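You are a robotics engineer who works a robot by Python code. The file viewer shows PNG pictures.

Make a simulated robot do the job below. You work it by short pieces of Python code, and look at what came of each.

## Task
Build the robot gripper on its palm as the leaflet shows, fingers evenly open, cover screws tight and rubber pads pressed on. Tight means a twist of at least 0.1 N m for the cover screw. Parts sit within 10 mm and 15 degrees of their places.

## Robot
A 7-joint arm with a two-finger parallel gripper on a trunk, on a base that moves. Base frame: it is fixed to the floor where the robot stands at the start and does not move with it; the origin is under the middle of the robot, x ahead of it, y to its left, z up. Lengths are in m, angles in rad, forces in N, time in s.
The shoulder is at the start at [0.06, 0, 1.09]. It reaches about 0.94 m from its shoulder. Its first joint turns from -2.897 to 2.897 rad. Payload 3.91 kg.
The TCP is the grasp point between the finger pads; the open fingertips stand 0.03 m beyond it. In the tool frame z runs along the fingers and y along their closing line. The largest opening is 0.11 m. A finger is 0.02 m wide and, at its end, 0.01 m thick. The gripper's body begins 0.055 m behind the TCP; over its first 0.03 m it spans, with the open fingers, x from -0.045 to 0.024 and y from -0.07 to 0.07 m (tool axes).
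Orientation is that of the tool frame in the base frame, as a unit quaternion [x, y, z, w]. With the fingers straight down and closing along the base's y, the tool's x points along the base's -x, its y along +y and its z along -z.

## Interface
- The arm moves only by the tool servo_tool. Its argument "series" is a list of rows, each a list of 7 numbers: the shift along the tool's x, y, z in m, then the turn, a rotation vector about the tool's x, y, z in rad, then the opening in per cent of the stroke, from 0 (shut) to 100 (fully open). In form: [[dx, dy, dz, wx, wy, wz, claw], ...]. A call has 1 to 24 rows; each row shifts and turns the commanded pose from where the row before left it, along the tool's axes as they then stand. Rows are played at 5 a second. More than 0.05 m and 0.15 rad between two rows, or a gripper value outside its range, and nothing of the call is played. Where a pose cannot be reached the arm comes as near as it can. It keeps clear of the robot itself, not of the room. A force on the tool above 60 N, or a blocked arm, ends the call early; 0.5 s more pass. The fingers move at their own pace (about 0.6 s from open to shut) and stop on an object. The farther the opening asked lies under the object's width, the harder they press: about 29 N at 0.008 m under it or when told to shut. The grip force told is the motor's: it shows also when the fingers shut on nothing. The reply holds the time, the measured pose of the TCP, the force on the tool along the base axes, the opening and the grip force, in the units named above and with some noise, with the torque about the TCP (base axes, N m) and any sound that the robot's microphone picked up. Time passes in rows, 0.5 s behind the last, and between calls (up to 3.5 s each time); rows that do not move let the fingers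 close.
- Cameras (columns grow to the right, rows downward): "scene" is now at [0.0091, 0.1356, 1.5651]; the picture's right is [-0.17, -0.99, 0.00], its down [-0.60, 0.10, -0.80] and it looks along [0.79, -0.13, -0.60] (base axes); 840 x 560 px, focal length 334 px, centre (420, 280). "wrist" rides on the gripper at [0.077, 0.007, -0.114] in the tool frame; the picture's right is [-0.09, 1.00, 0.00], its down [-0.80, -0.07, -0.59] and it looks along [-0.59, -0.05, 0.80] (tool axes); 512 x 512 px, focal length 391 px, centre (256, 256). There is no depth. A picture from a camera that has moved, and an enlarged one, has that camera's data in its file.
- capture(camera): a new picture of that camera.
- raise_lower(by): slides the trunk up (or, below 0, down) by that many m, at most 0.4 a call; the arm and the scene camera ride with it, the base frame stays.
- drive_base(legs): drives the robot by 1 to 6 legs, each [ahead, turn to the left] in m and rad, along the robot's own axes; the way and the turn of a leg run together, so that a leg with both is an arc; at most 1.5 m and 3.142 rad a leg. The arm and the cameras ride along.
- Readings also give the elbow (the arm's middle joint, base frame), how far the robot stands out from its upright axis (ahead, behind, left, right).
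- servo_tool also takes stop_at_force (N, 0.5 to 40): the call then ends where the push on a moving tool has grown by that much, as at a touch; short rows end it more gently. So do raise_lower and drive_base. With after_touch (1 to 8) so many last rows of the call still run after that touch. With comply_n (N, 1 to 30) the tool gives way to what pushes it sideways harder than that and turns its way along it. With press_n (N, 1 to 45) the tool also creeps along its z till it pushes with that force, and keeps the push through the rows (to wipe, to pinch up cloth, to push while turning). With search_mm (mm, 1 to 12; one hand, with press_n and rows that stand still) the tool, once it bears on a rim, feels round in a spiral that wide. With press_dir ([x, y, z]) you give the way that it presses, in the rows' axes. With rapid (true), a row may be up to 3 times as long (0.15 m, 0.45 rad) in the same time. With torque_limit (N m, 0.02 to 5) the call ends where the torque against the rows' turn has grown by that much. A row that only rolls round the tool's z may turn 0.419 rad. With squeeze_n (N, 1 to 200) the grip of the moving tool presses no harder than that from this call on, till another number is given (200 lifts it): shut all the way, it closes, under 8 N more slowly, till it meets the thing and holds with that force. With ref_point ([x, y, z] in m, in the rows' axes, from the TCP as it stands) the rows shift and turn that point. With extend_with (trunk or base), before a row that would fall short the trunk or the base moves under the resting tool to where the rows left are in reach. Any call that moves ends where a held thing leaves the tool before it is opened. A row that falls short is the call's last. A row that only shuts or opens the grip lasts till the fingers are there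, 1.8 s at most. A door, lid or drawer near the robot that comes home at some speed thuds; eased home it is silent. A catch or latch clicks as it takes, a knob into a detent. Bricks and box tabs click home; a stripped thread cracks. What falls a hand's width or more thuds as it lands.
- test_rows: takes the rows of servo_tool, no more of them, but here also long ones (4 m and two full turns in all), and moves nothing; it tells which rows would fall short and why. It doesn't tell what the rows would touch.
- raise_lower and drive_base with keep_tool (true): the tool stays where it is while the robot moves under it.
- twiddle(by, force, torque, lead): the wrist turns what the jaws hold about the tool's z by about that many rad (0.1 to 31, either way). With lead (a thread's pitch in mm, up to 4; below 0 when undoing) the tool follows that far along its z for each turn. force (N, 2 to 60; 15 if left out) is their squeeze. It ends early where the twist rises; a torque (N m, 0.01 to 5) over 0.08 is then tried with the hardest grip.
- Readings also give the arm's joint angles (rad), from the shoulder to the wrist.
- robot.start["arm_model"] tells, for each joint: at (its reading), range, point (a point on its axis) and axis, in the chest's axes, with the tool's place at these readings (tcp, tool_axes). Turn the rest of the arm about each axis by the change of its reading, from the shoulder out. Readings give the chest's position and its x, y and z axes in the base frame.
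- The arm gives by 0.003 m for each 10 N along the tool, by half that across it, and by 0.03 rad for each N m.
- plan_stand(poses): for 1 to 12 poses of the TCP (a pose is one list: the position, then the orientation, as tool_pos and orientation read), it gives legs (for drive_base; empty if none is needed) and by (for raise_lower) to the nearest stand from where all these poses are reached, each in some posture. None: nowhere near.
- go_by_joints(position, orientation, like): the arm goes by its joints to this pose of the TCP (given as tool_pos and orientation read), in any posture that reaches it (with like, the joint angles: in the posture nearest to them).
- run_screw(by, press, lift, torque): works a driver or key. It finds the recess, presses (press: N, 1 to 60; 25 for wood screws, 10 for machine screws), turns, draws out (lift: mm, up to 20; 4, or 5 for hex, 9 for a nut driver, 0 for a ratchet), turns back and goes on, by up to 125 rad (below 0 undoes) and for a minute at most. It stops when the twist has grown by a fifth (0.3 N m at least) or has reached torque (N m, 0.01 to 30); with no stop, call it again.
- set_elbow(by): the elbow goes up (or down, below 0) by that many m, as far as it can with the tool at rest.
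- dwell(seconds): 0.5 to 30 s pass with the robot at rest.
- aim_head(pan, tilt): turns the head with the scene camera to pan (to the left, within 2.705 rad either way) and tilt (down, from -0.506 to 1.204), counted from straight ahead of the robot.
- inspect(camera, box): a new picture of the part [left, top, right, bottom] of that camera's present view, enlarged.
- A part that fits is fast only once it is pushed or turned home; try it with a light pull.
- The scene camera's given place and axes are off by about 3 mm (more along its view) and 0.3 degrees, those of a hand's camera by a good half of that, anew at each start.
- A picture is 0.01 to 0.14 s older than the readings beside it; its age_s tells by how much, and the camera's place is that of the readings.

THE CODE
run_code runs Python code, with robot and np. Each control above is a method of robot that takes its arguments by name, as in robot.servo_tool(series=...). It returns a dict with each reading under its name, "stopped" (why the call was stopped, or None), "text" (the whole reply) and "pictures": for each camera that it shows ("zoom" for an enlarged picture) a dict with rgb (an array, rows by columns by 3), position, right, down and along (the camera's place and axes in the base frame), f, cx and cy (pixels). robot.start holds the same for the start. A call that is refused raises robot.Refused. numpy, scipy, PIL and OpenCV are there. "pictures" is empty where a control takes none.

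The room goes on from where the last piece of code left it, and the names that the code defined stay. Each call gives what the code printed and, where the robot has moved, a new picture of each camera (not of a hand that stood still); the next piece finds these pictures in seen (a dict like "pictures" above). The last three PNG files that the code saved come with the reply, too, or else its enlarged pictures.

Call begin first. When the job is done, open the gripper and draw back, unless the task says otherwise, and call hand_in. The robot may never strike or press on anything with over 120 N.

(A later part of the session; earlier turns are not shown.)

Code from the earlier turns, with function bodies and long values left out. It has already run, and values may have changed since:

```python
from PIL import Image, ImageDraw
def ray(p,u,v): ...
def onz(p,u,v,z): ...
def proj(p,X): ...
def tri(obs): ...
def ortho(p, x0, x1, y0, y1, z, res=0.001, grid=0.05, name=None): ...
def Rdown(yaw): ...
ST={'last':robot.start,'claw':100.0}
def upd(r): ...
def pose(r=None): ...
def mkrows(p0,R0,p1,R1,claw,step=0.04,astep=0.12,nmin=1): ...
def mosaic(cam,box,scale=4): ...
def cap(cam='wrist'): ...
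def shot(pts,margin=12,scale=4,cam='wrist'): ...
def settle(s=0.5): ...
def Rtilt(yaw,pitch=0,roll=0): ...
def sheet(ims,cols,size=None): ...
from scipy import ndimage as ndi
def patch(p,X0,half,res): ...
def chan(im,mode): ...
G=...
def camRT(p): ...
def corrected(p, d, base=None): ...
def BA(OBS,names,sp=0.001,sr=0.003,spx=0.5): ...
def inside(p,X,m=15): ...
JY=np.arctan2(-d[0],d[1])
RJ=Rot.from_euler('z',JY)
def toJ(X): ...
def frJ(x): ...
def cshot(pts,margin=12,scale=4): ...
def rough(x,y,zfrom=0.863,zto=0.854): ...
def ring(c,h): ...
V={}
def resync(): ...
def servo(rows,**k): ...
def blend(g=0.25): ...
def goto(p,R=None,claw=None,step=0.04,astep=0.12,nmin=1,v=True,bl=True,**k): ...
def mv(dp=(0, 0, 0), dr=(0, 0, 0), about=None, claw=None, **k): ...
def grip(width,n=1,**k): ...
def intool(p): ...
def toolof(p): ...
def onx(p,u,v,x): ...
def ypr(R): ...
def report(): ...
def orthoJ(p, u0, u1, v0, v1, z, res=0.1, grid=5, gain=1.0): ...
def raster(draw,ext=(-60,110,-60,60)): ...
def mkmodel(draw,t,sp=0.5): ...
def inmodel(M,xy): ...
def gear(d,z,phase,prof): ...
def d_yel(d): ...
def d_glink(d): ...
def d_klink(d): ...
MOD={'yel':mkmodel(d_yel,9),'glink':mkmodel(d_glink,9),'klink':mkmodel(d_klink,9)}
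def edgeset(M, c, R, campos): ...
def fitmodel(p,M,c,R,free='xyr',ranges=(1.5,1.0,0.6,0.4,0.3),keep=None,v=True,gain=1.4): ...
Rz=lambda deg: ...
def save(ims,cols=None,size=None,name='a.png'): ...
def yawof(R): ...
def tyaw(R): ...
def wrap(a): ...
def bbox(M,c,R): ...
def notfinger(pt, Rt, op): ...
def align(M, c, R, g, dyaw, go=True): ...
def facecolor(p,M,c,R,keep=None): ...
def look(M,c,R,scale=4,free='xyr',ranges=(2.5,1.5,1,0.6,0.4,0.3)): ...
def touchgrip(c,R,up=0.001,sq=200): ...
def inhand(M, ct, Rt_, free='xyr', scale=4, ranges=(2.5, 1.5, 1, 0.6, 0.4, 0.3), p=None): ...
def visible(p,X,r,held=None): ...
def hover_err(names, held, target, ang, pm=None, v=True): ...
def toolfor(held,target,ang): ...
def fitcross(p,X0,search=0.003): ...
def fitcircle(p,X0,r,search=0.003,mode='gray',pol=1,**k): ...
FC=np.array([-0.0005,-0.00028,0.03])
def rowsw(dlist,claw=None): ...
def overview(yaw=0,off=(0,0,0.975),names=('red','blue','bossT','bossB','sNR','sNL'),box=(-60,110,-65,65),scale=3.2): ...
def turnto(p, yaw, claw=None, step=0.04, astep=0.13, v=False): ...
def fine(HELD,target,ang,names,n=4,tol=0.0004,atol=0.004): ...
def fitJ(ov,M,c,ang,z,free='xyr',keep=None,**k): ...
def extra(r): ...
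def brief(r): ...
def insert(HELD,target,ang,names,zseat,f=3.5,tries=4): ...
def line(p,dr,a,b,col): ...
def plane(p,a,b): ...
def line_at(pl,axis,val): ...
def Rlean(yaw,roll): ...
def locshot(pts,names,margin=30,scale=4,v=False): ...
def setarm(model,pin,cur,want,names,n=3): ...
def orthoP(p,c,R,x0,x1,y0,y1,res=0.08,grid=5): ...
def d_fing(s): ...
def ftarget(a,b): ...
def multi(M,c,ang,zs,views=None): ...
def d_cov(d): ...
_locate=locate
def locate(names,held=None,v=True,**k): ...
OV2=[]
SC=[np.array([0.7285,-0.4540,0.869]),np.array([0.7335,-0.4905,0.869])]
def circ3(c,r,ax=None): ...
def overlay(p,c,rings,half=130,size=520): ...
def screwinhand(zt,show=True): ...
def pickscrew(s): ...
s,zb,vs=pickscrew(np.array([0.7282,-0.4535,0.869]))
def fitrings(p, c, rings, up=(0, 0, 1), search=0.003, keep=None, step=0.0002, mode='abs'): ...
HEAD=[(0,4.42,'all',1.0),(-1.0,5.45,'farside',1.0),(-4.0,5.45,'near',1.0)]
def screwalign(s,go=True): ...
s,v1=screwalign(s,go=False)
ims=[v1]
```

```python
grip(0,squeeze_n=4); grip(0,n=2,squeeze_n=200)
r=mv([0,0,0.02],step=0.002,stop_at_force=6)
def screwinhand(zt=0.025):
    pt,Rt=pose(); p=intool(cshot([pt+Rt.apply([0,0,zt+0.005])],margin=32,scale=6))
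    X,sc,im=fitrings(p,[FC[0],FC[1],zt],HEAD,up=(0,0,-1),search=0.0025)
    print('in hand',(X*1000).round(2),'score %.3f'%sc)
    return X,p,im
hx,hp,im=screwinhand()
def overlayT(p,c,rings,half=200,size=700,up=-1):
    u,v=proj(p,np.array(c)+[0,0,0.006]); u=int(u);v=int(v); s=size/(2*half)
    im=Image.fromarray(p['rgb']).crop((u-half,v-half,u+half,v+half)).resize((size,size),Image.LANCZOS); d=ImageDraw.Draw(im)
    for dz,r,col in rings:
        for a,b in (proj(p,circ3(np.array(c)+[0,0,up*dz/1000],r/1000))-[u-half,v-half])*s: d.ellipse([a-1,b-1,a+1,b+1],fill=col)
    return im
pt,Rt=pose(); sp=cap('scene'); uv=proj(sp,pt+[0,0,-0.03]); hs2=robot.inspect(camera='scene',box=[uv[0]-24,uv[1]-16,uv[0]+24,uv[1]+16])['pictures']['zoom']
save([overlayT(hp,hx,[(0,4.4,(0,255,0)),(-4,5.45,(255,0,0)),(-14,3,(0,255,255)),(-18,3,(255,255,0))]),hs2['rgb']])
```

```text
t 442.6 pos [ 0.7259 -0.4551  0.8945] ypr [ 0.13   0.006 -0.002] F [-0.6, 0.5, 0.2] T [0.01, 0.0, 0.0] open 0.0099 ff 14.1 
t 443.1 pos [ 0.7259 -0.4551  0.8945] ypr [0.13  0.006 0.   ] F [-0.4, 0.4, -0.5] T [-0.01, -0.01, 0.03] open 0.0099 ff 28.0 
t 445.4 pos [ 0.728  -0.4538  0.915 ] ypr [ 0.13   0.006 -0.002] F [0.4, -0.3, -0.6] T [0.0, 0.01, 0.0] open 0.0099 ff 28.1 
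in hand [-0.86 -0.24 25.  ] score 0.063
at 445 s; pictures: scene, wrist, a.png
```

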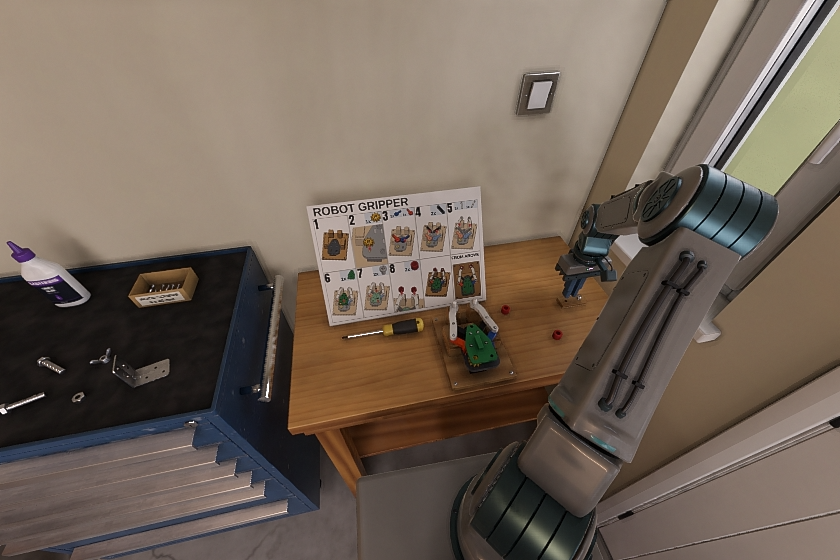

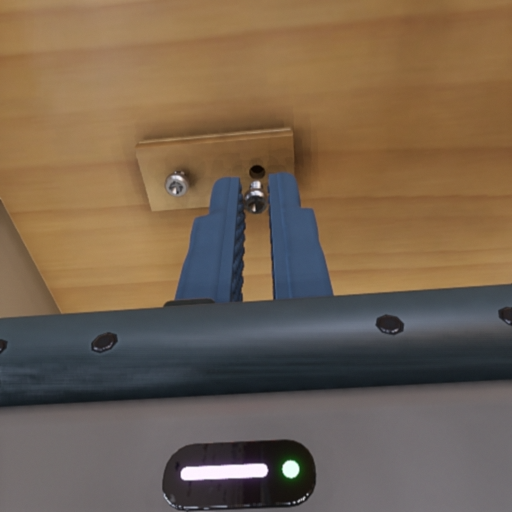

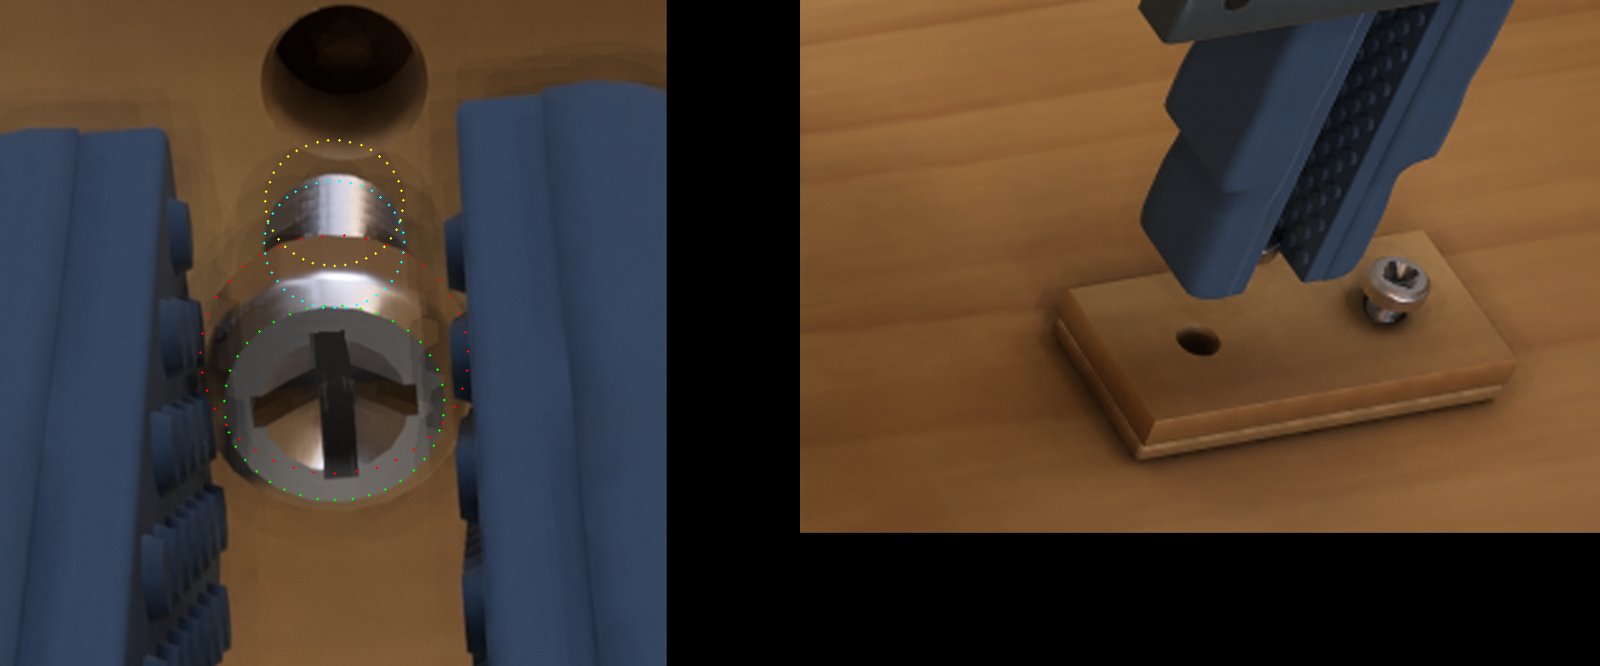

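```python
COV0=(frJ([0.00015,0.00015,0.9150]),Rz(0.1)*RJ)
def handlefree(p):
    def k(Pm,Xw):
        L=toJ(Xw)*1000; cam=toJ(p['position'])*1000; ok=np.ones(len(L),bool)
        for z_ in (917,920,923,926.5):
            Y=L+(cam-L)*((z_-L[:,2])/(cam[2]-L[:,2]))[:,None]; ok&=~((Y[:,0]>-17)&(Y[:,0]<19)&(abs(Y[:,1])<7))
        return ok
    return k
def loccov(v=True,free='xyr',avoid=()):
    M=MOD['cov']; m=cshot(bbox(M,*COV0),margin=4,scale=3.2); k1=notfinger(*toolof(m),ST['last']['opening']); k2=handlefree(m)
    def k(P,X):
        ok=k1(P,X)&k2(P,X)
        for a in avoid: ok&=np.linalg.norm((X-a)[:,:2],axis=1)>0.012
        return ok
    c,R,im=fitmodel(m,M,*COV0,free='xyr',v=False,ranges=(2.0,1.5,1,0.6),keep=k)
    c,R,im=fitmodel(m,M,c,R,free='xyzr',v=False,ranges=(0.8,0.6,0.4,0.3),keep=k)
    ref=COV0[0]+COVB
    c=c+(m['position']-c)*0   # scale-based height
    dR=COV0[1]*R.inv(); q=dict(m); q['position']=ref+dR.apply(m['position']-c)
    for k_ in ('right','down','along'): q[k_]=dR.apply(m[k_])
    if v: print('cover corr',((ref-c)*1000).round(2),np.degrees(dR.as_rotvec()[2]).round(2))
    return q,im
for ov in OV2:
    c_,R_,_=fitJ(ov,MOD['cov'],COV0[0],0.1,0.915,free='xyzr',keep=handlefree(ov),ranges=(0.8,0.6,0.4,0.3))
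COVB=np.zeros(3)
G['holeB']=frJ([-0.03425,-0.0182,0.915]);G['holeT']=frJ([0.04945,0,0.915])
tipT=np.array([hx[0],hx[1],0.040])
Rt=Rdown(JY+np.radians(34)); pt=G['holeB']+[0,0,0.005]-Rt.apply(tipT)
mv([0,0,0.09],v=False)
turnto(pt*[1,1,0]+[0,0,1.01],tyaw(Rt),v=True); print(ST['last']['joint angles'],ST['last']['elbow'])
goto(pt,Rt,step=0.012); settle()
hx,hp,im0=screwinhand()
def tiperr(hole,v=True):
    q,im=loccov(v=v,avoid=[hole]); p_,R_=toolof(q); t=p_+R_.apply(tipT); d=(hole-t)*[1,1,0]
    print('tip J',(toJ(t)*1000).round(2),'err',(RJ.inv().apply(d)*1000).round(2),'lean',ypr(R_)[1:].round(4)); return d,t,im
d,t,im=tiperr(G['holeB'])
save([im0,im])
```

```text
J [  0.    -0.19 916.18] ang 0.23
J [ -0.29   0.23 916.8 ] ang 0.15
t 448.6 pos [ 0.5419 -0.2014  1.0106] ypr [ 0.726 -0.002 -0.005] F [0.6, 0.8, 0.7] T [-0.04, 0.01, -0.01] open 0.0099 ff 27.8 
[0.962, 0.072, 0.73, 2.417, -0.077, 0.668, -0.812] [0.2944, -0.1782, 1.4672]
t 450.0 pos [ 0.5417 -0.2008  0.9593] ypr [ 0.726 -0.002 -0.005] F [0.1, 0.2, 0.3] T [0.01, 0.02, -0.02] open 0.0099 ff 28.1 
in hand [-0.86 -0.2  25.  ] score 0.066
cover corr [-0.22  0.36 -1.  ] -0.39
tip J [-34.62 -16.8  918.93] err [ 0.37 -1.4   0.  ] lean [-0.0007 -0.0028]
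at 451 s; pictures: scene, wrist, a.png
```

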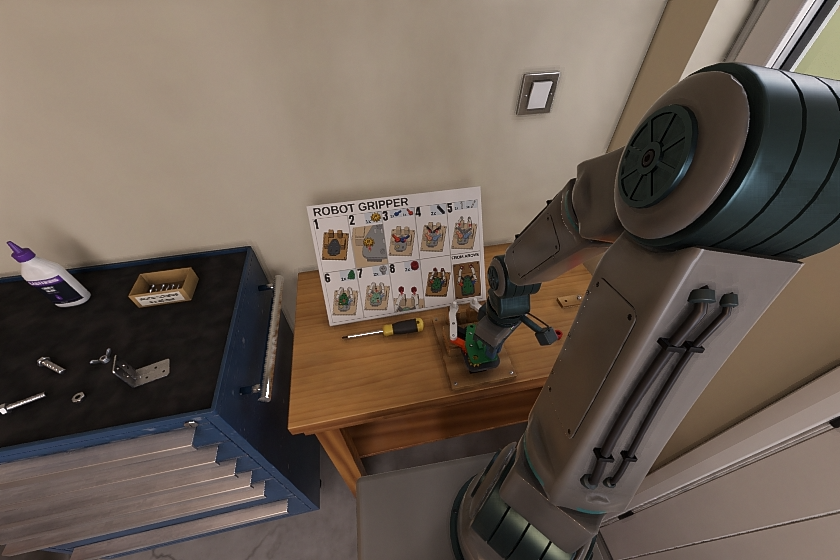

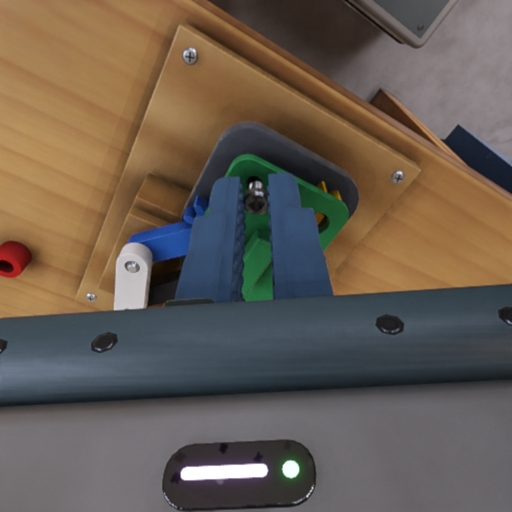

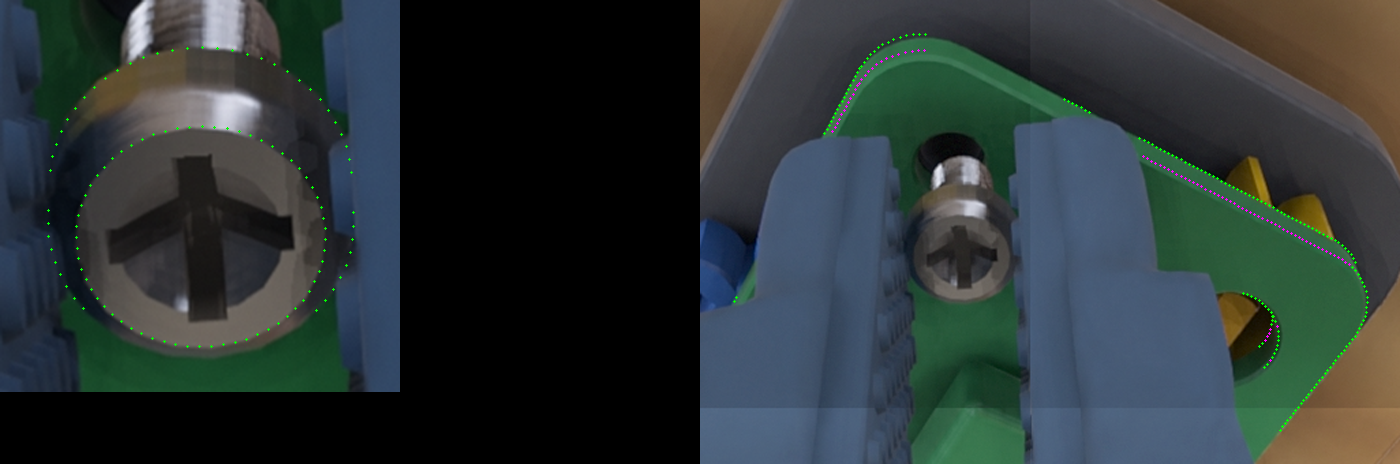

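```python
def tiperr(hole,names,v=False):
    q,im=_locate(names,v=v); p_,R_=toolof(q); t=p_+R_.apply(tipT); d=(hole-t)*[1,1,0]
    print('tip J',(toJ(t)*1000).round(2),'err',(RJ.inv().apply(d)*1000).round(2)[:2],'lean',ypr(R_)[1:].round(4)); return d,t,q
PS=['sNR','sNL','sFR','sFL']
for k in range(5):
    d,t,q=tiperr(G['holeB'],PS,v=(k==0))
    if np.linalg.norm(d)<0.00035: break
    mv(d*0.85+[0,0,(0.9170-t[2])*0.8],v=False)
r=mv([0,0,-0.012],step=0.001,stop_at_force=2.5)
d,t,q=tiperr(G['holeB'],PS)
hx2,hp,im0=screwinhand()
save([overlayT(hp,hx2,[(0,4.4,(0,255,0))])])
```

```text
locate ['sNR', 'sNL', 'sFR'] corr [ 0.41 -0.58  0.28 -0.55  0.32 -1.33] res mm [ 0.09  0.03 -0.06  0.02 -0.01 -0.06]
tip J [-34.73 -17.16 919.4 ] err [ 0.48 -1.04] lean [-0.0012 -0.0034]
tip J [-34.96 -18.59 917.78] err [0.71 0.39] lean [-0.0022 -0.0038]
tip J [-33.75 -19.19 916.33] err [-0.5   0.99] lean [-0.003  -0.0031]
tip J [-33.81 -17.83 917.58] err [-0.44 -0.37] lean [-0.0023 -0.0038]
tip J [-34.88 -18.84 916.4 ] err [0.63 0.64] lean [-0.0032 -0.0031]
   >> ['stopped in row 10: the force on the tool chan']
t 455.5 pos [ 0.5443 -0.202   0.949 ] ypr [ 0.726 -0.002 -0.005] F [0.2, -0.9, -0.1] T [0.01, -0.02, 0.01] open 0.0099 ff 27.6 STOP
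tip J [-33.86 -18.06 908.71] err [-0.39 -0.14] lean [-0.002  -0.0032]
in hand [-0.94 -0.12 25.  ] score 0.066
at 455 s; pictures: scene, wrist, a.png
```

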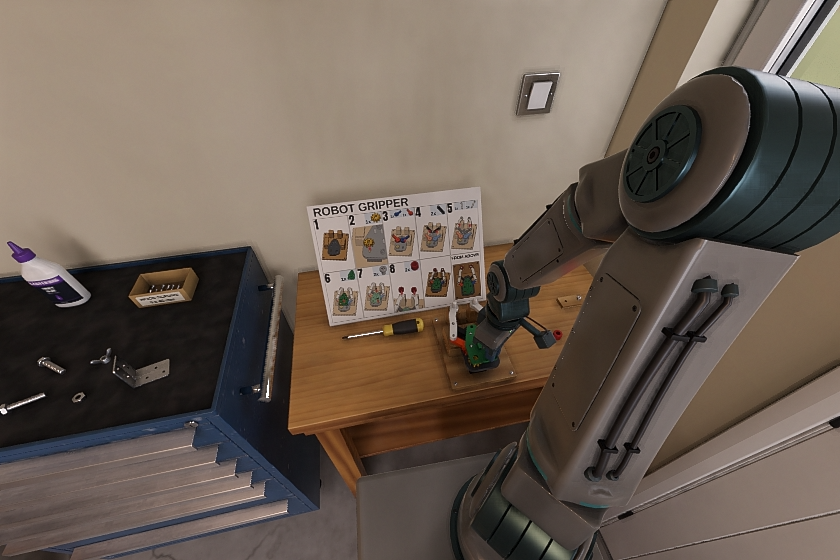

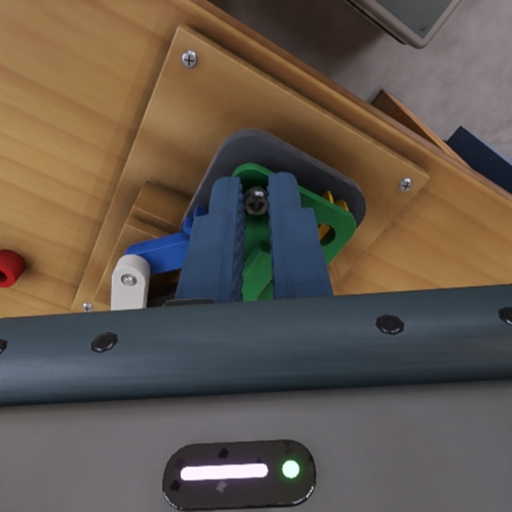

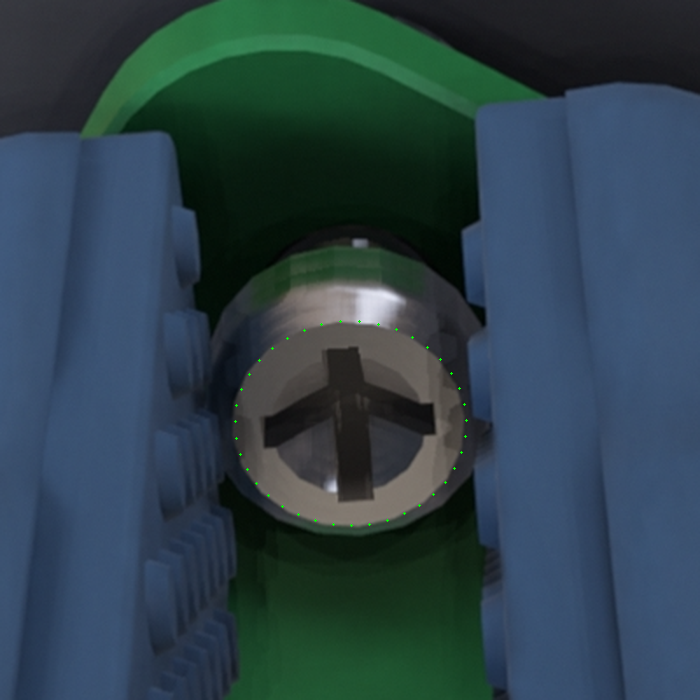

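```python
def roll(total,step=0.2,claw=0,**k):
    n=int(np.ceil(abs(total)/step)); y0=tyaw(pose()[1]); ST['yaw']=ST['yaw']+wrap(y0-ST['yaw'])
    r=servo([[0,0,0,0,0,total/n,claw]]*n,**k); brief(r)
    exp=ST['yaw']-total; y1=tyaw(pose()[1])
    cand=[y1+2*np.pi*i for i in (-1,0,1)]; lo,hi=sorted([exp,ST['yaw']]); ST['yaw']=min(cand,key=lambda y:max(lo-y,y-hi,0))
    return r
r=roll(3.0,step=0.15,press_n=3,torque_limit=0.08); print(r['text'])
d,t,q=tiperr(G['holeB'],PS+['pinL','pinR'],v=True)
hx2,hp,im0=screwinhand()
save([overlayT(hp,hx2,[(0,4.4,(0,255,0))])],size=500)
```

```text
t 459.9 pos [ 0.5447 -0.2011  0.9481] ypr [-2.274 -0.003  0.001] F [2.3, 2.2, 2.9] T [0.1, 0.02, 0.0] open 0.0099 ff 27.8 
time: 459.9
tool_pos: [0.5447, -0.2011, 0.9481]
orientation: [0.907, 0.42, -0.001, 0.001]
wrist_force: [2.3, 2.2, 2.9]
wrist_torque: [0.1, 0.02, 0.0]
opening: 0.0099
finger_force: 27.8
joint angles: [0.187, 0.223, -0.07, 2.464, 0.033, 0.457, 2.077]
elbow: [0.3609, -0.1685, 1.4503]
joints allow a turn about the tool's z of: [2.094, -6.283]
trunk travel left (down, up): [-0.534, 0.076]
robot x, y, heading: [0.1787, -0.1552, 0.087]
stands out: [0.445, 0.251, 0.258, 0.258]
chest position: [0.1806, -0.1567, 1.0882]
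chest axes: [[0.996, 0.0895, -0.0001], [-0.0895, 0.996, -0.0003], [0.0001, 0.0003, 1.0]]
head pan, tilt: [-0.168, 0.799]
locate ['sNL', 'pinL', 'pinR'] corr [1.77 0.95 0.14 0.12 0.14 0.52] res mm [-0.01 -0.02  0.14  0.15 -0.08  0.  ]
tip J [-34.66 -18.31 907.91] err [0.41 0.11] lean [-0.0026  0.0006]
in hand [-0.9  -0.24 25.  ] score 0.060
at 460 s; pictures: scene, wrist, a.png
```

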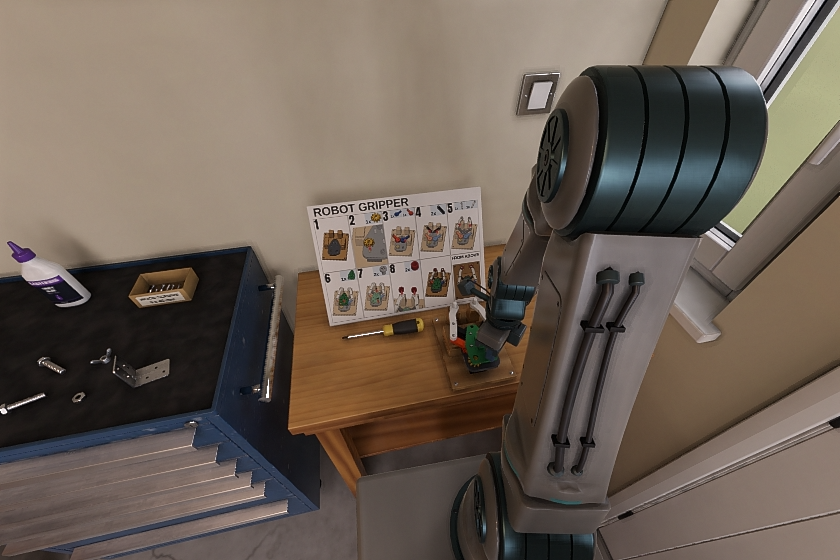

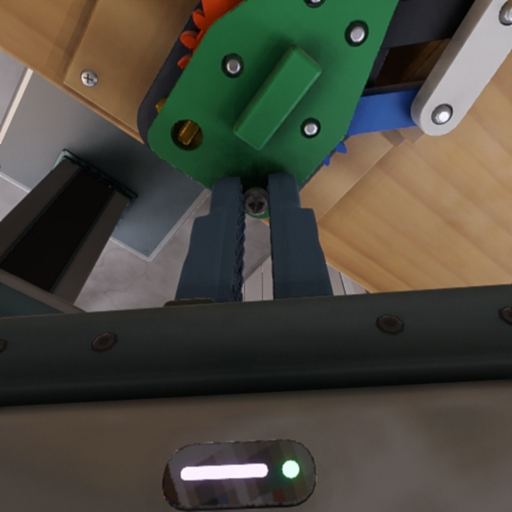

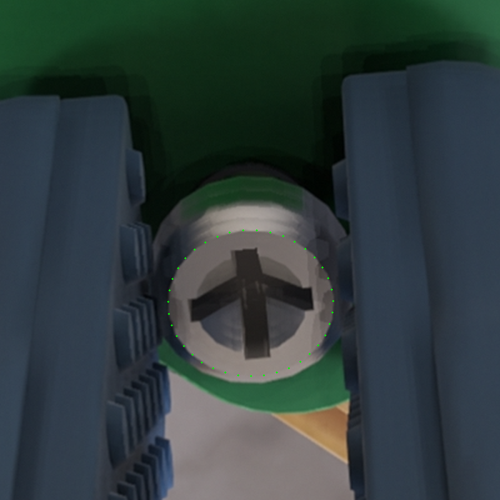

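```python
r=mv([0,0,0.004],step=0.0007,stop_at_force=6); print(r['wrist_force'])
d,t,q=tiperr(G['holeB'],['sNL','pinL','pinR'])
hx2,hp,im0=screwinhand()
save([im0],size=300)
```

```text
>> ['stopped in row 5: the force on the tool chang']
t 461.4 pos [ 0.5447 -0.2011  0.9481] ypr [-2.272 -0.002 -0.001] F [0.3, 2.3, -0.9] T [0.01, -0.01, -0.01] open 0.0099 ff 28.1 STOP
[0.3, 2.3, -0.9]
tip J [-34.61 -18.31 907.95] err [0.36 0.11] lean [-0.002   0.0009]
in hand [-0.9  -0.24 25.  ] score 0.060
at 461 s; pictures: scene, wrist, a.png
```

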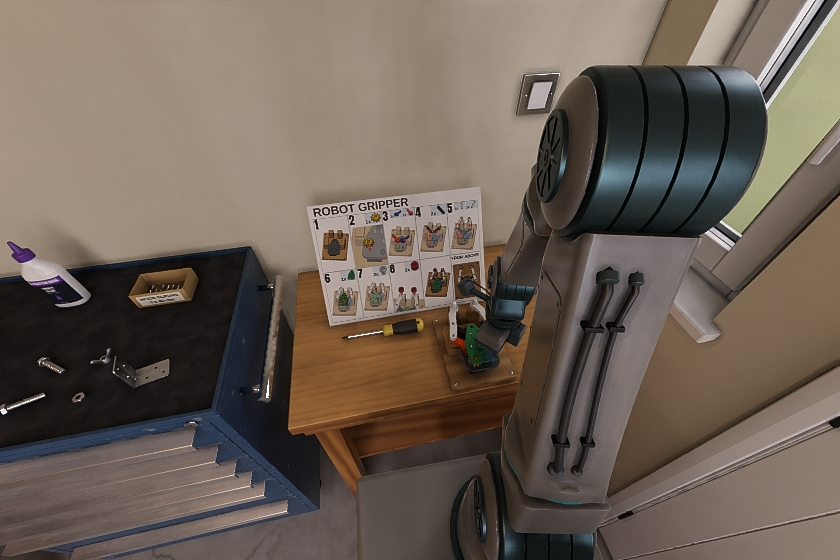

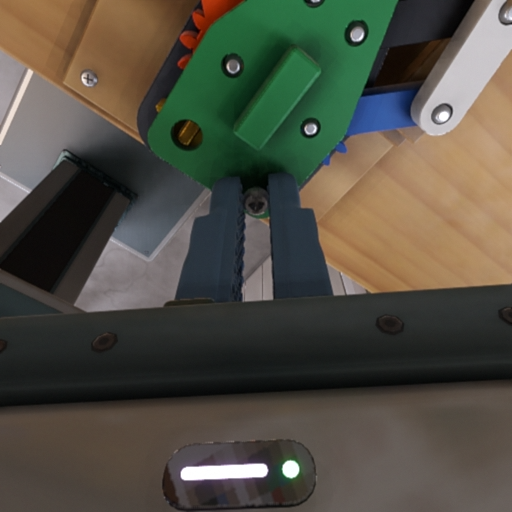

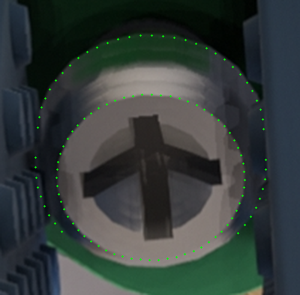

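```python
AX=np.array([-0.0002,-0.00025,0.0293])   # fingertip middle on the roll axis, in the calibrated tool frame
def headz(hole,q,z0):
    m=cshot([hole*[1,1,0]+[0,0,z0]],margin=28,scale=6); m.update({k:q[k] for k in ('position','right','down','along')})
    X,sc,im=fitrings(m,hole*[1,1,0]+[0,0,z0],HEAD,search=0.002)
    o=m['position']; dvec=X-o; s=((hole-o)[:2]@dvec[:2])/(dvec[:2]@dvec[:2]); Y=o+s*dvec
    return Y[2],np.linalg.norm((Y-hole)[:2]),sc,im
def centre(hole,names,ztip,n=3,tol=0.0006,ztol=0.0005):
    for k in range(n+1):
        q,_=_locate(names,v=False); p_,R_=toolof(q); t=p_+R_.apply(AX); d=hole*[1,1,0]+[0,0,ztip]-t
        if (np.linalg.norm(d[:2])<tol and abs(d[2])<ztol) or k==n: break
        mv(d*0.8,v=False,stop_at_force=4)
    print('   centre err',(RJ.inv().apply(d)*1000).round(2),'tips %.2f'%(t[2]*1000),'tries',k)
    return q,t
def back(ystart,opening=0.0175):
    grip(opening,n=2)
    total=ST['yaw']-ystart; n=int(np.ceil(abs(total)/0.3))
    r=servo([[0,0,0,0,0,total/n,opening/0.11*100]]*n)
    if r['stopped'] or ST['dev']: brief(r)
    ST['yaw']=ystart; return r
ST['yaw']=tyaw(pose()[1]); Y0=JY+np.radians(34)
hz=0.9238
for i in range(3):
    back(Y0)
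    q,t=centre(G['holeB'],PS,max(hz-0.0042,0.9158))
    hz,lat,sc,im=headz(G['holeB'],q,hz); print('head top %.2f lat %.2f score %.3f'%(hz*1000,lat*1000,sc))
    grip(0,n=1)
    r=roll(3.0,step=0.2,torque_limit=0.07); hz-=0.0005
    if r['stopped']: print(r['stopped']); break
save([im],size=300)
```

```text
t 462.2 pos [ 0.5431 -0.2019  0.9487] ypr [-2.272  0.     0.   ] F [-0.2, -0.8, 0.2] T [0.01, -0.01, -0.01] open 0.0178 ff 0.0 
   centre err [ 0.24 -0.   -0.04] tips 919.64 tries 1
head top 924.24 lat 0.11 score 0.069
t 465.7 pos [ 0.5427 -0.2022  0.9497] ypr [ 0.721 -0.003  0.001] F [-0.1, -1.0, -0.2] T [0.07, 0.01, 0.0] open 0.0099 ff 28.8 
t 469.3 pos [ 0.544  -0.2023  0.9488] ypr [-2.283  0.006  0.001] F [1.1, 2.8, -0.6] T [0.06, -0.07, 0.02] open 0.0098 ff 29.3 
t 470.4 pos [ 0.544  -0.2022  0.9487] ypr [-2.288  0.005  0.002] F [0.1, 0.3, 0.7] T [-0.02, -0.03, 0.0] open 0.0175 ff 0.1 
   centre err [-0.24  0.12 -0.18] tips 919.72 tries 1
head top 923.53 lat 0.19 score 0.068
t 474.1 pos [ 0.5443 -0.2019  0.9499] ypr [0.735 0.    0.   ] F [0.4, -0.6, 0.4] T [0.0, 0.0, -0.03] open 0.0097 ff 29.1 
t 477.6 pos [ 0.5444 -0.2017  0.9494] ypr [-2.272  0.002  0.001] F [2.1, 0.8, 0.2] T [-0.02, -0.03, 0.04] open 0.0097 ff 29.4 
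t 478.3 pos [ 0.5419 -0.201   0.9484] ypr [-2.266 -0.004 -0.002] F [-1.2, 0.4, 0.0] T [0.04, 0.03, -0.01] open 0.0174 ff 0.1 
   centre err [ 0.66 -0.23  0.59] tips 918.24 tries 3
head top 923.11 lat 0.11 score 0.068
t 482.9 pos [ 0.5431 -0.2009  0.9481] ypr [ 0.735 -0.001 -0.003] F [2.8, -1.4, -0.5] T [-0.07, 0.0, -0.02] open 0.0094 ff 28.9 
t 486.3 pos [ 0.5443 -0.201   0.9469] ypr [-2.272  0.003  0.003] F [2.7, -0.1, -0.4] T [-0.01, -0.05, 0.02] open 0.0094 ff 28.5
at 486 s; pictures: scene, wrist, a.png
```

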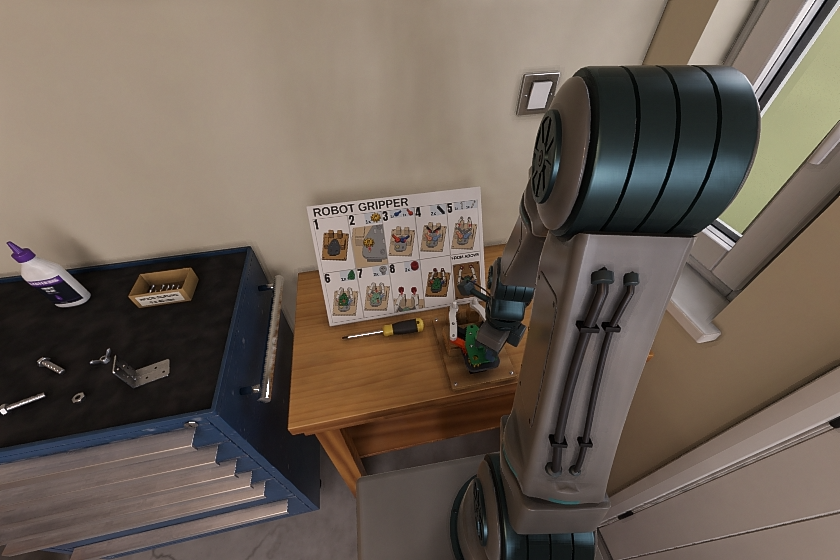

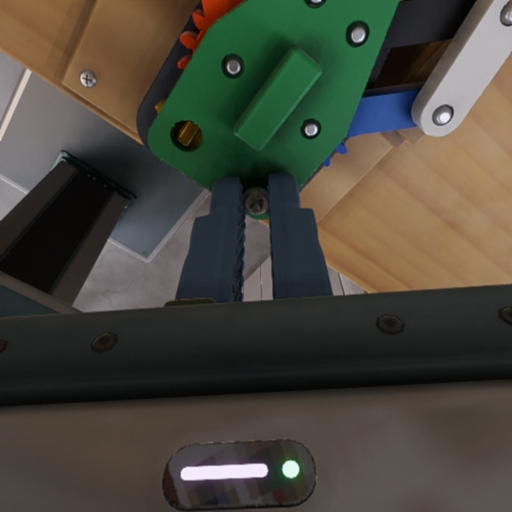

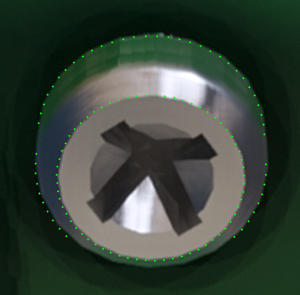

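```python
for i in range(9):
    back(Y0)
    q,t=centre(G['holeB'],PS,max(hz-0.0042,0.9160))
    hz,lat,sc,im=headz(G['holeB'],q,hz); print('head top %.2f lat %.2f score %.3f'%(hz*1000,lat*1000,sc))
    grip(0,n=1)
    r=roll(3.0,step=0.2 if hz>0.9202 else 0.125,torque_limit=0.07); hz-=0.0005
    if r['stopped']: print(r['stopped']); break
save([im],size=300)
```

```text
t 487.1 pos [ 0.542  -0.2005  0.9487] ypr [-2.272 -0.002 -0.001] F [-0.6, 0.8, -0.1] T [0.0, -0.02, -0.01] open 0.0176 ff 0.1 
   centre err [-0.52 -0.32 -0.05] tips 918.46 tries 3
head top 922.83 lat 0.01 score 0.069
t 492.0 pos [ 0.5435 -0.2016  0.9494] ypr [ 0.728  0.001 -0.002] F [0.4, 0.2, -0.2] T [0.02, -0.03, 0.03] open 0.0096 ff 29.6 
t 495.6 pos [ 0.5447 -0.2007  0.9477] ypr [-2.272 -0.004 -0.002] F [-1.0, 0.7, 0.3] T [-0.03, 0.01, 0.04] open 0.0096 ff 28.6 
t 496.7 pos [ 0.5435 -0.2026  0.9476] ypr [-2.272 -0.005 -0.003] F [0.3, 0.0, -0.1] T [-0.02, 0.01, 0.0] open 0.0176 ff 0.0 
   centre err [-0.33  0.39  0.43] tips 917.70 tries 2
head top 922.26 lat 0.15 score 0.068
t 500.9 pos [ 0.5442 -0.2016  0.9479] ypr [0.726 0.001 0.003] F [1.5, 0.3, -0.1] T [-0.02, -0.03, -0.02] open 0.0099 ff 29.2 
t 504.3 pos [ 0.5438 -0.2023  0.9474] ypr [-2.274  0.004  0.002] F [3.0, 3.6, -0.3] T [0.1, 0.01, 0.02] open 0.0099 ff 28.8 
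t 505.4 pos [ 0.5438 -0.2022  0.9473] ypr [-2.277  0.005  0.003] F [-0.2, 0.9, -0.4] T [0.01, 0.0, 0.01] open 0.0177 ff 0.0 
   centre err [ 0.05  0.45 -0.22] tips 917.78 tries 1
head top 921.78 lat 0.08 score 0.068
t 508.9 pos [ 0.5429 -0.2024  0.9485] ypr [ 0.726 -0.001  0.002] F [-1.2, 0.3, 0.1] T [0.0, -0.06, 0.0] open 0.0097 ff 29.3 
t 512.3 pos [ 0.5441 -0.2012  0.9473] ypr [-2.277  0.006 -0.004] F [-0.4, 2.3, -1.0] T [0.12, -0.01, 0.02] open 0.0098 ff 29.4 
t 513.0 pos [ 0.5444 -0.203   0.9472] ypr [-2.274 -0.002 -0.001] F [0.2, 1.3, -0.2] T [0.01, 0.03, 0.02] open 0.0175 ff 0.0 
   centre err [-0.39 -0.17  0.37] tips 916.72 tries 2
head top 921.61 lat 0.06 score 0.068
t 517.1 pos [ 0.543  -0.202   0.9465] ypr [0.735 0.    0.   ] F [0.5, -0.2, 0.3] T [0.01, -0.01, -0.02] open 0.0096 ff 29.6 
t 521.0 pos [ 0.543  -0.2022  0.9461] ypr [-2.268 -0.003 -0.004] F [0.0, 0.0, -3.8] T [-0.03, -0.02, 0.03] open 0.0096 ff 29.3 
t 522.8 pos [ 0.5436 -0.2022  0.9457] ypr [-2.268 -0.    -0.004] F [0.1, -0.2, 1.4] T [-0.01, -0.05, -0.01] open 0.0176 ff 0.2 
   centre err [0.45 0.14 0.25] tips 916.66 tries 1
head top 920.86 lat 0.22 score 0.068
t 526.5 pos [ 0.5432 -0.2025  0.9461] ypr [0.726 0.002 0.001] F [0.1, 0.6, 0.9] T [-0.06, 0.0, 0.02] open 0.0097 ff 29.3 
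t 529.9 pos [ 0.5439 -0.2014  0.9463] ypr [-2.277  0.005  0.003] F [2.7, -0.4, -0.5] T [-0.05, -0.06, 0.03] open 0.0096 ff 28.6 
t 530.6 pos [ 0.5436 -0.2007  0.9465] ypr [-2.277  0.001 -0.006] F [-0.9, 0.1, 0.7] T [0.01, -0.01, -0.01] open 0.0175 ff 0.2 
   centre err [-0.1   0.52 -0.18] tips 916.33 tries 2
head top 920.28 lat 0.09 score 0.068
t 534.9 pos [ 0.5424 -0.2005  0.9471] ypr [ 0.728 -0.003  0.001] F [-1.1, 1.8, 0.9] T [0.02, 0.03, 0.0] open 0.0098 ff 29.0 
t 538.3 pos [ 0.5441 -0.2028  0.9465] ypr [-2.277  0.004  0.002] F [2.2, 4.8, -0.2] T [0.14, -0.05, 0.01] open 0.0098 ff 28.9 
t 539.7 pos [ 0.5441 -0.2028  0.9465] ypr [-2.283  0.007  0.003] F [0.1, 0.8, 0.0] T [0.03, 0.0, -0.01] open 0.0177 ff 0.0 
   centre err [-0.23 -0.19  0.38] tips 915.62 tries 3
head top 920.11 lat 0.06 score 0.068
t 544.3 pos [ 0.5431 -0.2009  0.9458] ypr [ 0.726 -0.001 -0.003] F [-0.7, 1.6, 1.7] T [0.06, 0.05, 0.02] open 0.0097 ff 29.2 
   >> ['stopped in row 14: the torque grew by the amount asked; the commanded pose is now the measured one']
t 548.9 pos [ 0.5433 -0.2009  0.9455] ypr [-0.892  0.002  0.004] F [0.9, 0.5, 0.3] T [-0.01, -0.01, -0.01] open 0.0096 ff 29.6 STOP
stopped in row 14: the torque grew by the amount asked; the commanded pose is now the measured one
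at 549 s; pictures: scene, wrist, a.png
```

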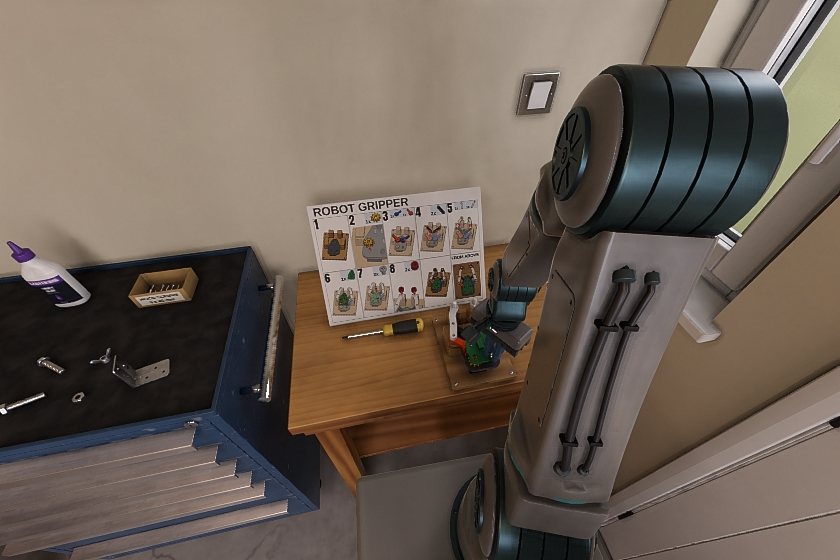

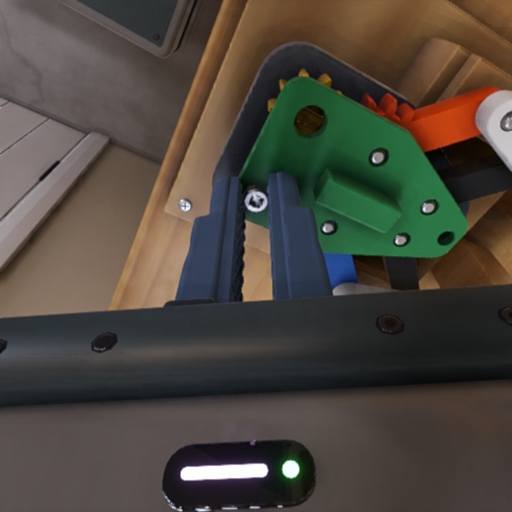

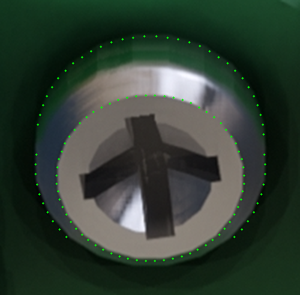

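```python
q,_=_locate(['sNR','pinL','pinR','upL','upR'])
m=cshot(bbox(MOD['cov'],*COV0),margin=4,scale=3.2); m.update({k:q[k] for k in ('position','right','down','along')})
k1=notfinger(*toolof(m),0.01);k2=handlefree(m)
c_,R_,imc=fitJ(m,MOD['cov'],COV0[0],0.1,0.9152,keep=lambda P,X:k1(P,X)&k2(P,X),ranges=(1,0.8,0.6,0.4,0.3))
_,hp0,i0=screwinhand(0.0255)
def tq(n=6):
    return np.mean([settle(0.5)['wrist_torque'][2] for _ in range(n)])
print('rest',tq())
for k in range(6):
    r=roll(0.06,step=0.02,torque_limit=0.16); T=tq(4); print('Tz %.3f'%T)
    if r['stopped'] or abs(T)>0.15: break
_,hp1,i1=screwinhand(0.0255)
save([imc,i0,i1])
```

```text
locate ['sNR', 'pinL', 'upL', 'upR'] corr [-0.51  0.69 -0.1  -0.33 -0.56  0.07] res mm [ 0.01  0.   -0.03  0.01  0.01 -0.01 -0.    0.01]
J [  0.67   0.33 915.2 ] ang -0.12
in hand [ 0.06 -0.16 25.5 ] score 0.065
rest 0.008333333333333333
t 552.8 pos [ 0.5433 -0.2008  0.9455] ypr [-0.951  0.001  0.002] F [0.3, -1.5, 1.5] T [-0.08, 0.06, 0.05] open 0.0096 ff 28.8 
Tz 0.000
t 555.8 pos [ 0.5434 -0.2008  0.9455] ypr [-1.013  0.     0.   ] F [-0.9, 0.7, 0.6] T [0.03, -0.09, 0.06] open 0.0096 ff 28.9 
Tz 0.023
t 558.8 pos [ 0.5434 -0.2008  0.9456] ypr [-1.072  0.     0.   ] F [0.6, -0.6, -0.3] T [-0.01, 0.01, 0.07] open 0.0096 ff 29.2 
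Tz 0.010
t 562.1 pos [ 0.5433 -0.2007  0.9456] ypr [-1.133 -0.003 -0.001] F [-0.6, -0.5, 0.4] T [0.04, -0.07, 0.05] open 0.0096 ff 29.1 
Tz 0.012
t 565.0 pos [ 0.5433 -0.2008  0.9456] ypr [-1.191  0.     0.   ] F [1.4, -0.1, 1.1] T [0.0, 0.05, 0.07] open 0.0096 ff 29.2 
Tz -0.003
t 568.2 pos [ 0.5434 -0.2008  0.9455] ypr [-1.25  0.    0.  ] F [1.1, -1.8, 0.3] T [0.04, -0.06, 0.06] open 0.0097 ff 28.8 
Tz 0.012
in hand [-0.06 -0.16 25.5 ] score 0.065
at 570 s; pictures: scene, wrist, a.png
```

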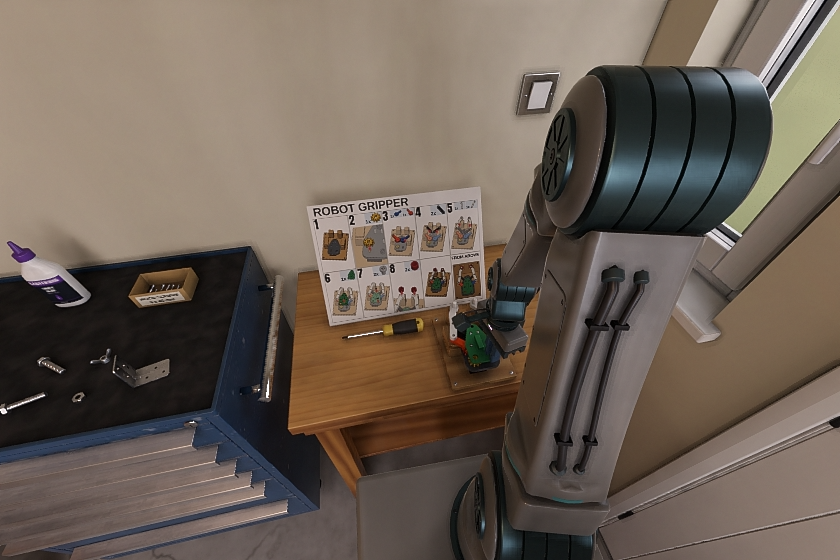

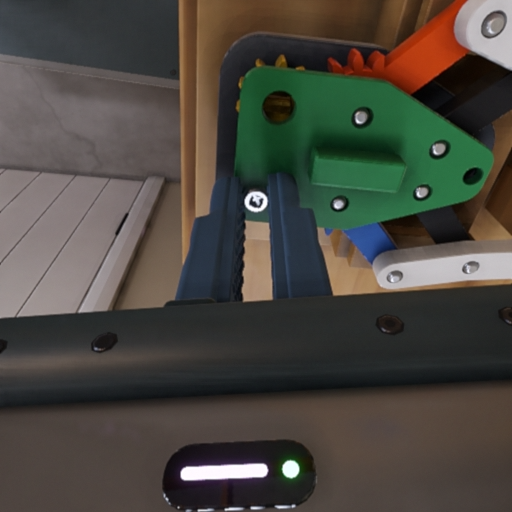

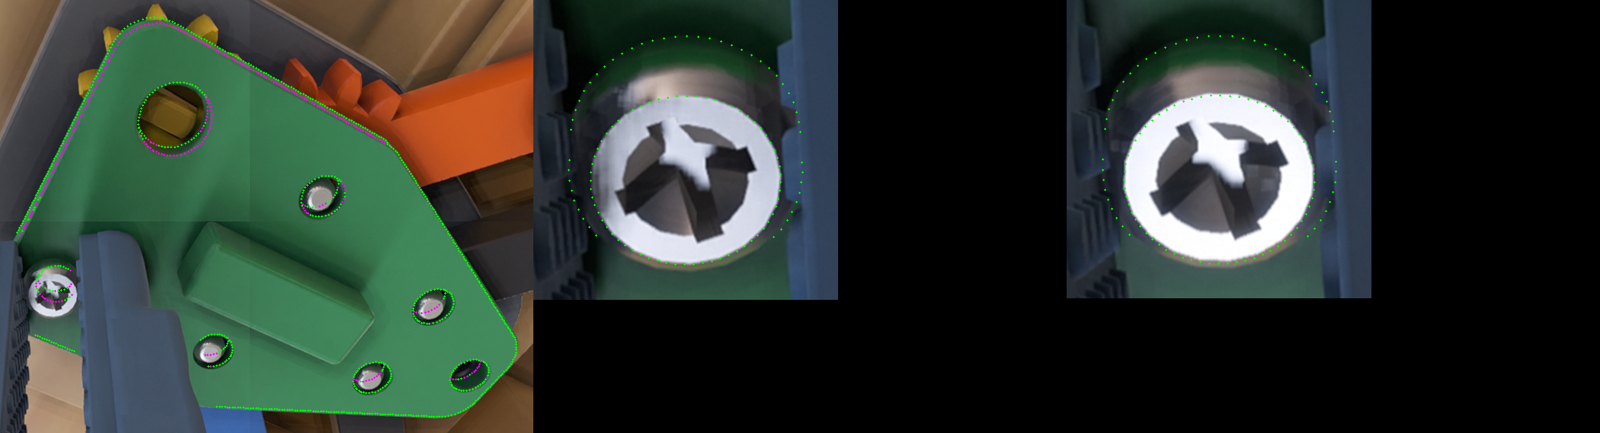

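```python
def recess(p,X):
    im,n=patch(p,X,0.0042,0.00005); g=ndi.gaussian_filter(chan(im,'log'),1.0)
    th=np.radians(np.arange(0,360,1.0)); pr=np.mean([ndi.map_coordinates(g,[n-r*np.cos(th),n-r*np.sin(th)],order=1) for r in np.arange(59,66,1.)],0)
    f=pr.reshape(4,90).mean(0); f=ndi.uniform_filter1d(f,19,mode='wrap'); return int(f.argmin())
def slipinfo():
    X,hp,im=screwinhand(0.0255); return recess(hp,X),im
a0,_=slipinfo(); print('recess',a0); ims=[]
for k in range(5):
    r=roll(0.16,step=0.04,torque_limit=0.17); a,im=slipinfo(); print('recess',a); ims.append(im)
    if r['stopped'] or r['wrist_torque'][2]>0.15: print(r['stopped']); break
save(ims,size=260)
```

```text
in hand [ 0.1  -0.16 25.5 ] score 0.065
recess 68
t 571.7 pos [ 0.5433 -0.2006  0.9456] ypr [-1.405 -0.002  0.001] F [1.1, 0.2, 0.3] T [0.03, -0.02, 0.1] open 0.0093 ff 28.8 
in hand [-0.18 -0.28 25.5 ] score 0.066
recess 65
t 572.7 pos [ 0.5432 -0.2007  0.9456] ypr [-1.571  0.001  0.004] F [0.6, 1.6, 1.5] T [0.05, -0.04, 0.07] open 0.0094 ff 29.3 
in hand [-0.1  -0.28 25.5 ] score 0.066
recess 60
t 573.7 pos [ 0.5433 -0.2007  0.9456] ypr [-1.732 -0.001  0.004] F [-0.7, -0.5, 0.1] T [-0.02, -0.07, 0.05] open 0.0094 ff 29.3 
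in hand [-0.02 -0.36 25.5 ] score 0.065
recess 54
t 574.8 pos [ 0.5433 -0.2006  0.9456] ypr [-1.885  0.003  0.002] F [0.6, 1.3, 0.3] T [0.05, -0.01, 0.03] open 0.0095 ff 29.1 
in hand [-0.1  -0.24 25.5 ] score 0.066
recess 47
t 575.9 pos [ 0.5431 -0.2011  0.9456] ypr [-2.048  0.004  0.   ] F [0.2, 0.2, 1.3] T [0.01, 0.0, 0.11] open 0.0094 ff 29.2 
in hand [ 0.34 -0.16 25.5 ] score 0.066
recess 39
at 576 s; pictures: scene, wrist, a.png
```

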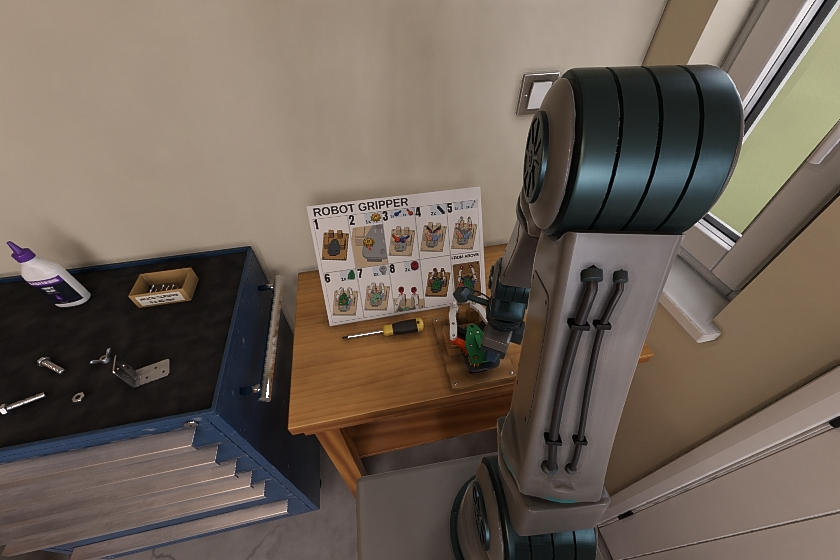

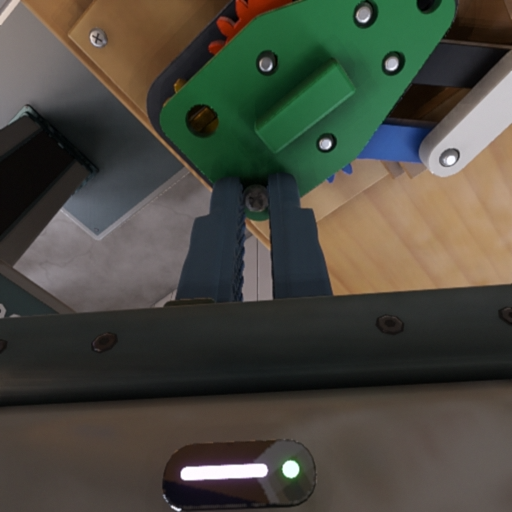

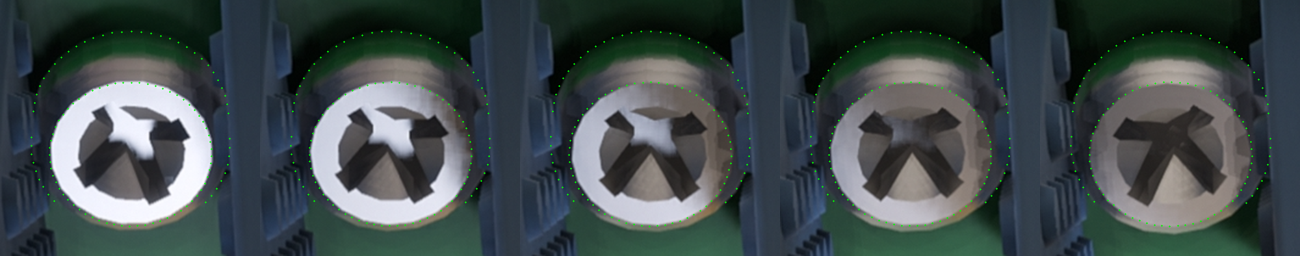

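```python
def recessW(hole,names,z=0.9197):
    q,_=_locate(names,v=False); hz,lat,sc,im=headz(hole,q,z)
    m=cshot([hole*[1,1,0]+[0,0,hz]],margin=28,scale=6); m.update({k:q[k] for k in ('position','right','down','along')})
    X,_,_=fitrings(m,hole*[1,1,0]+[0,0,hz],HEAD,search=0.001)
    a=recess(m,X); print('head top %.2f recess(world) %d'%(hz*1000,a)); return a,im
back(Y0)
q,t=centre(G['holeB'],PS,0.9162)
a,im=recessW(G['holeB'],PS)
grip(0,n=2)
a0,_=slipinfo(); print('recess in hand',a0)
r=roll(1.5,step=0.15,torque_limit=0.15); print(r['stopped'])
a1,im1=slipinfo(); print('recess in hand',a1)
save([im,im1],size=300)
```

```text
t 576.4 pos [ 0.5432 -0.201   0.9456] ypr [-2.05   0.006  0.001] F [-0.7, -0.6, 0.5] T [0.0, -0.01, -0.01] open 0.0175 ff 0.3 
   centre err [-0.2   0.46  0.31] tips 915.89 tries 0
head top 919.78 recess(world) 24
t 579.5 pos [ 0.5435 -0.2018  0.9454] ypr [ 0.724 -0.007  0.002] F [0.0, 1.1, 0.3] T [0.02, 0.03, 0.04] open 0.0098 ff 29.1 
in hand [-0.06 -0.16 25.5 ] score 0.066
recess in hand 18
t 582.8 pos [ 0.5442 -0.2024  0.9466] ypr [-0.78   0.002  0.006] F [0.0, 0.1, -0.1] T [0.03, 0.01, 0.02] open 0.0097 ff 29.2 
None
in hand [ 0.66 -0.24 25.5 ] score 0.064
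recess in hand 36
at 583 s; pictures: scene, wrist, a.png
```

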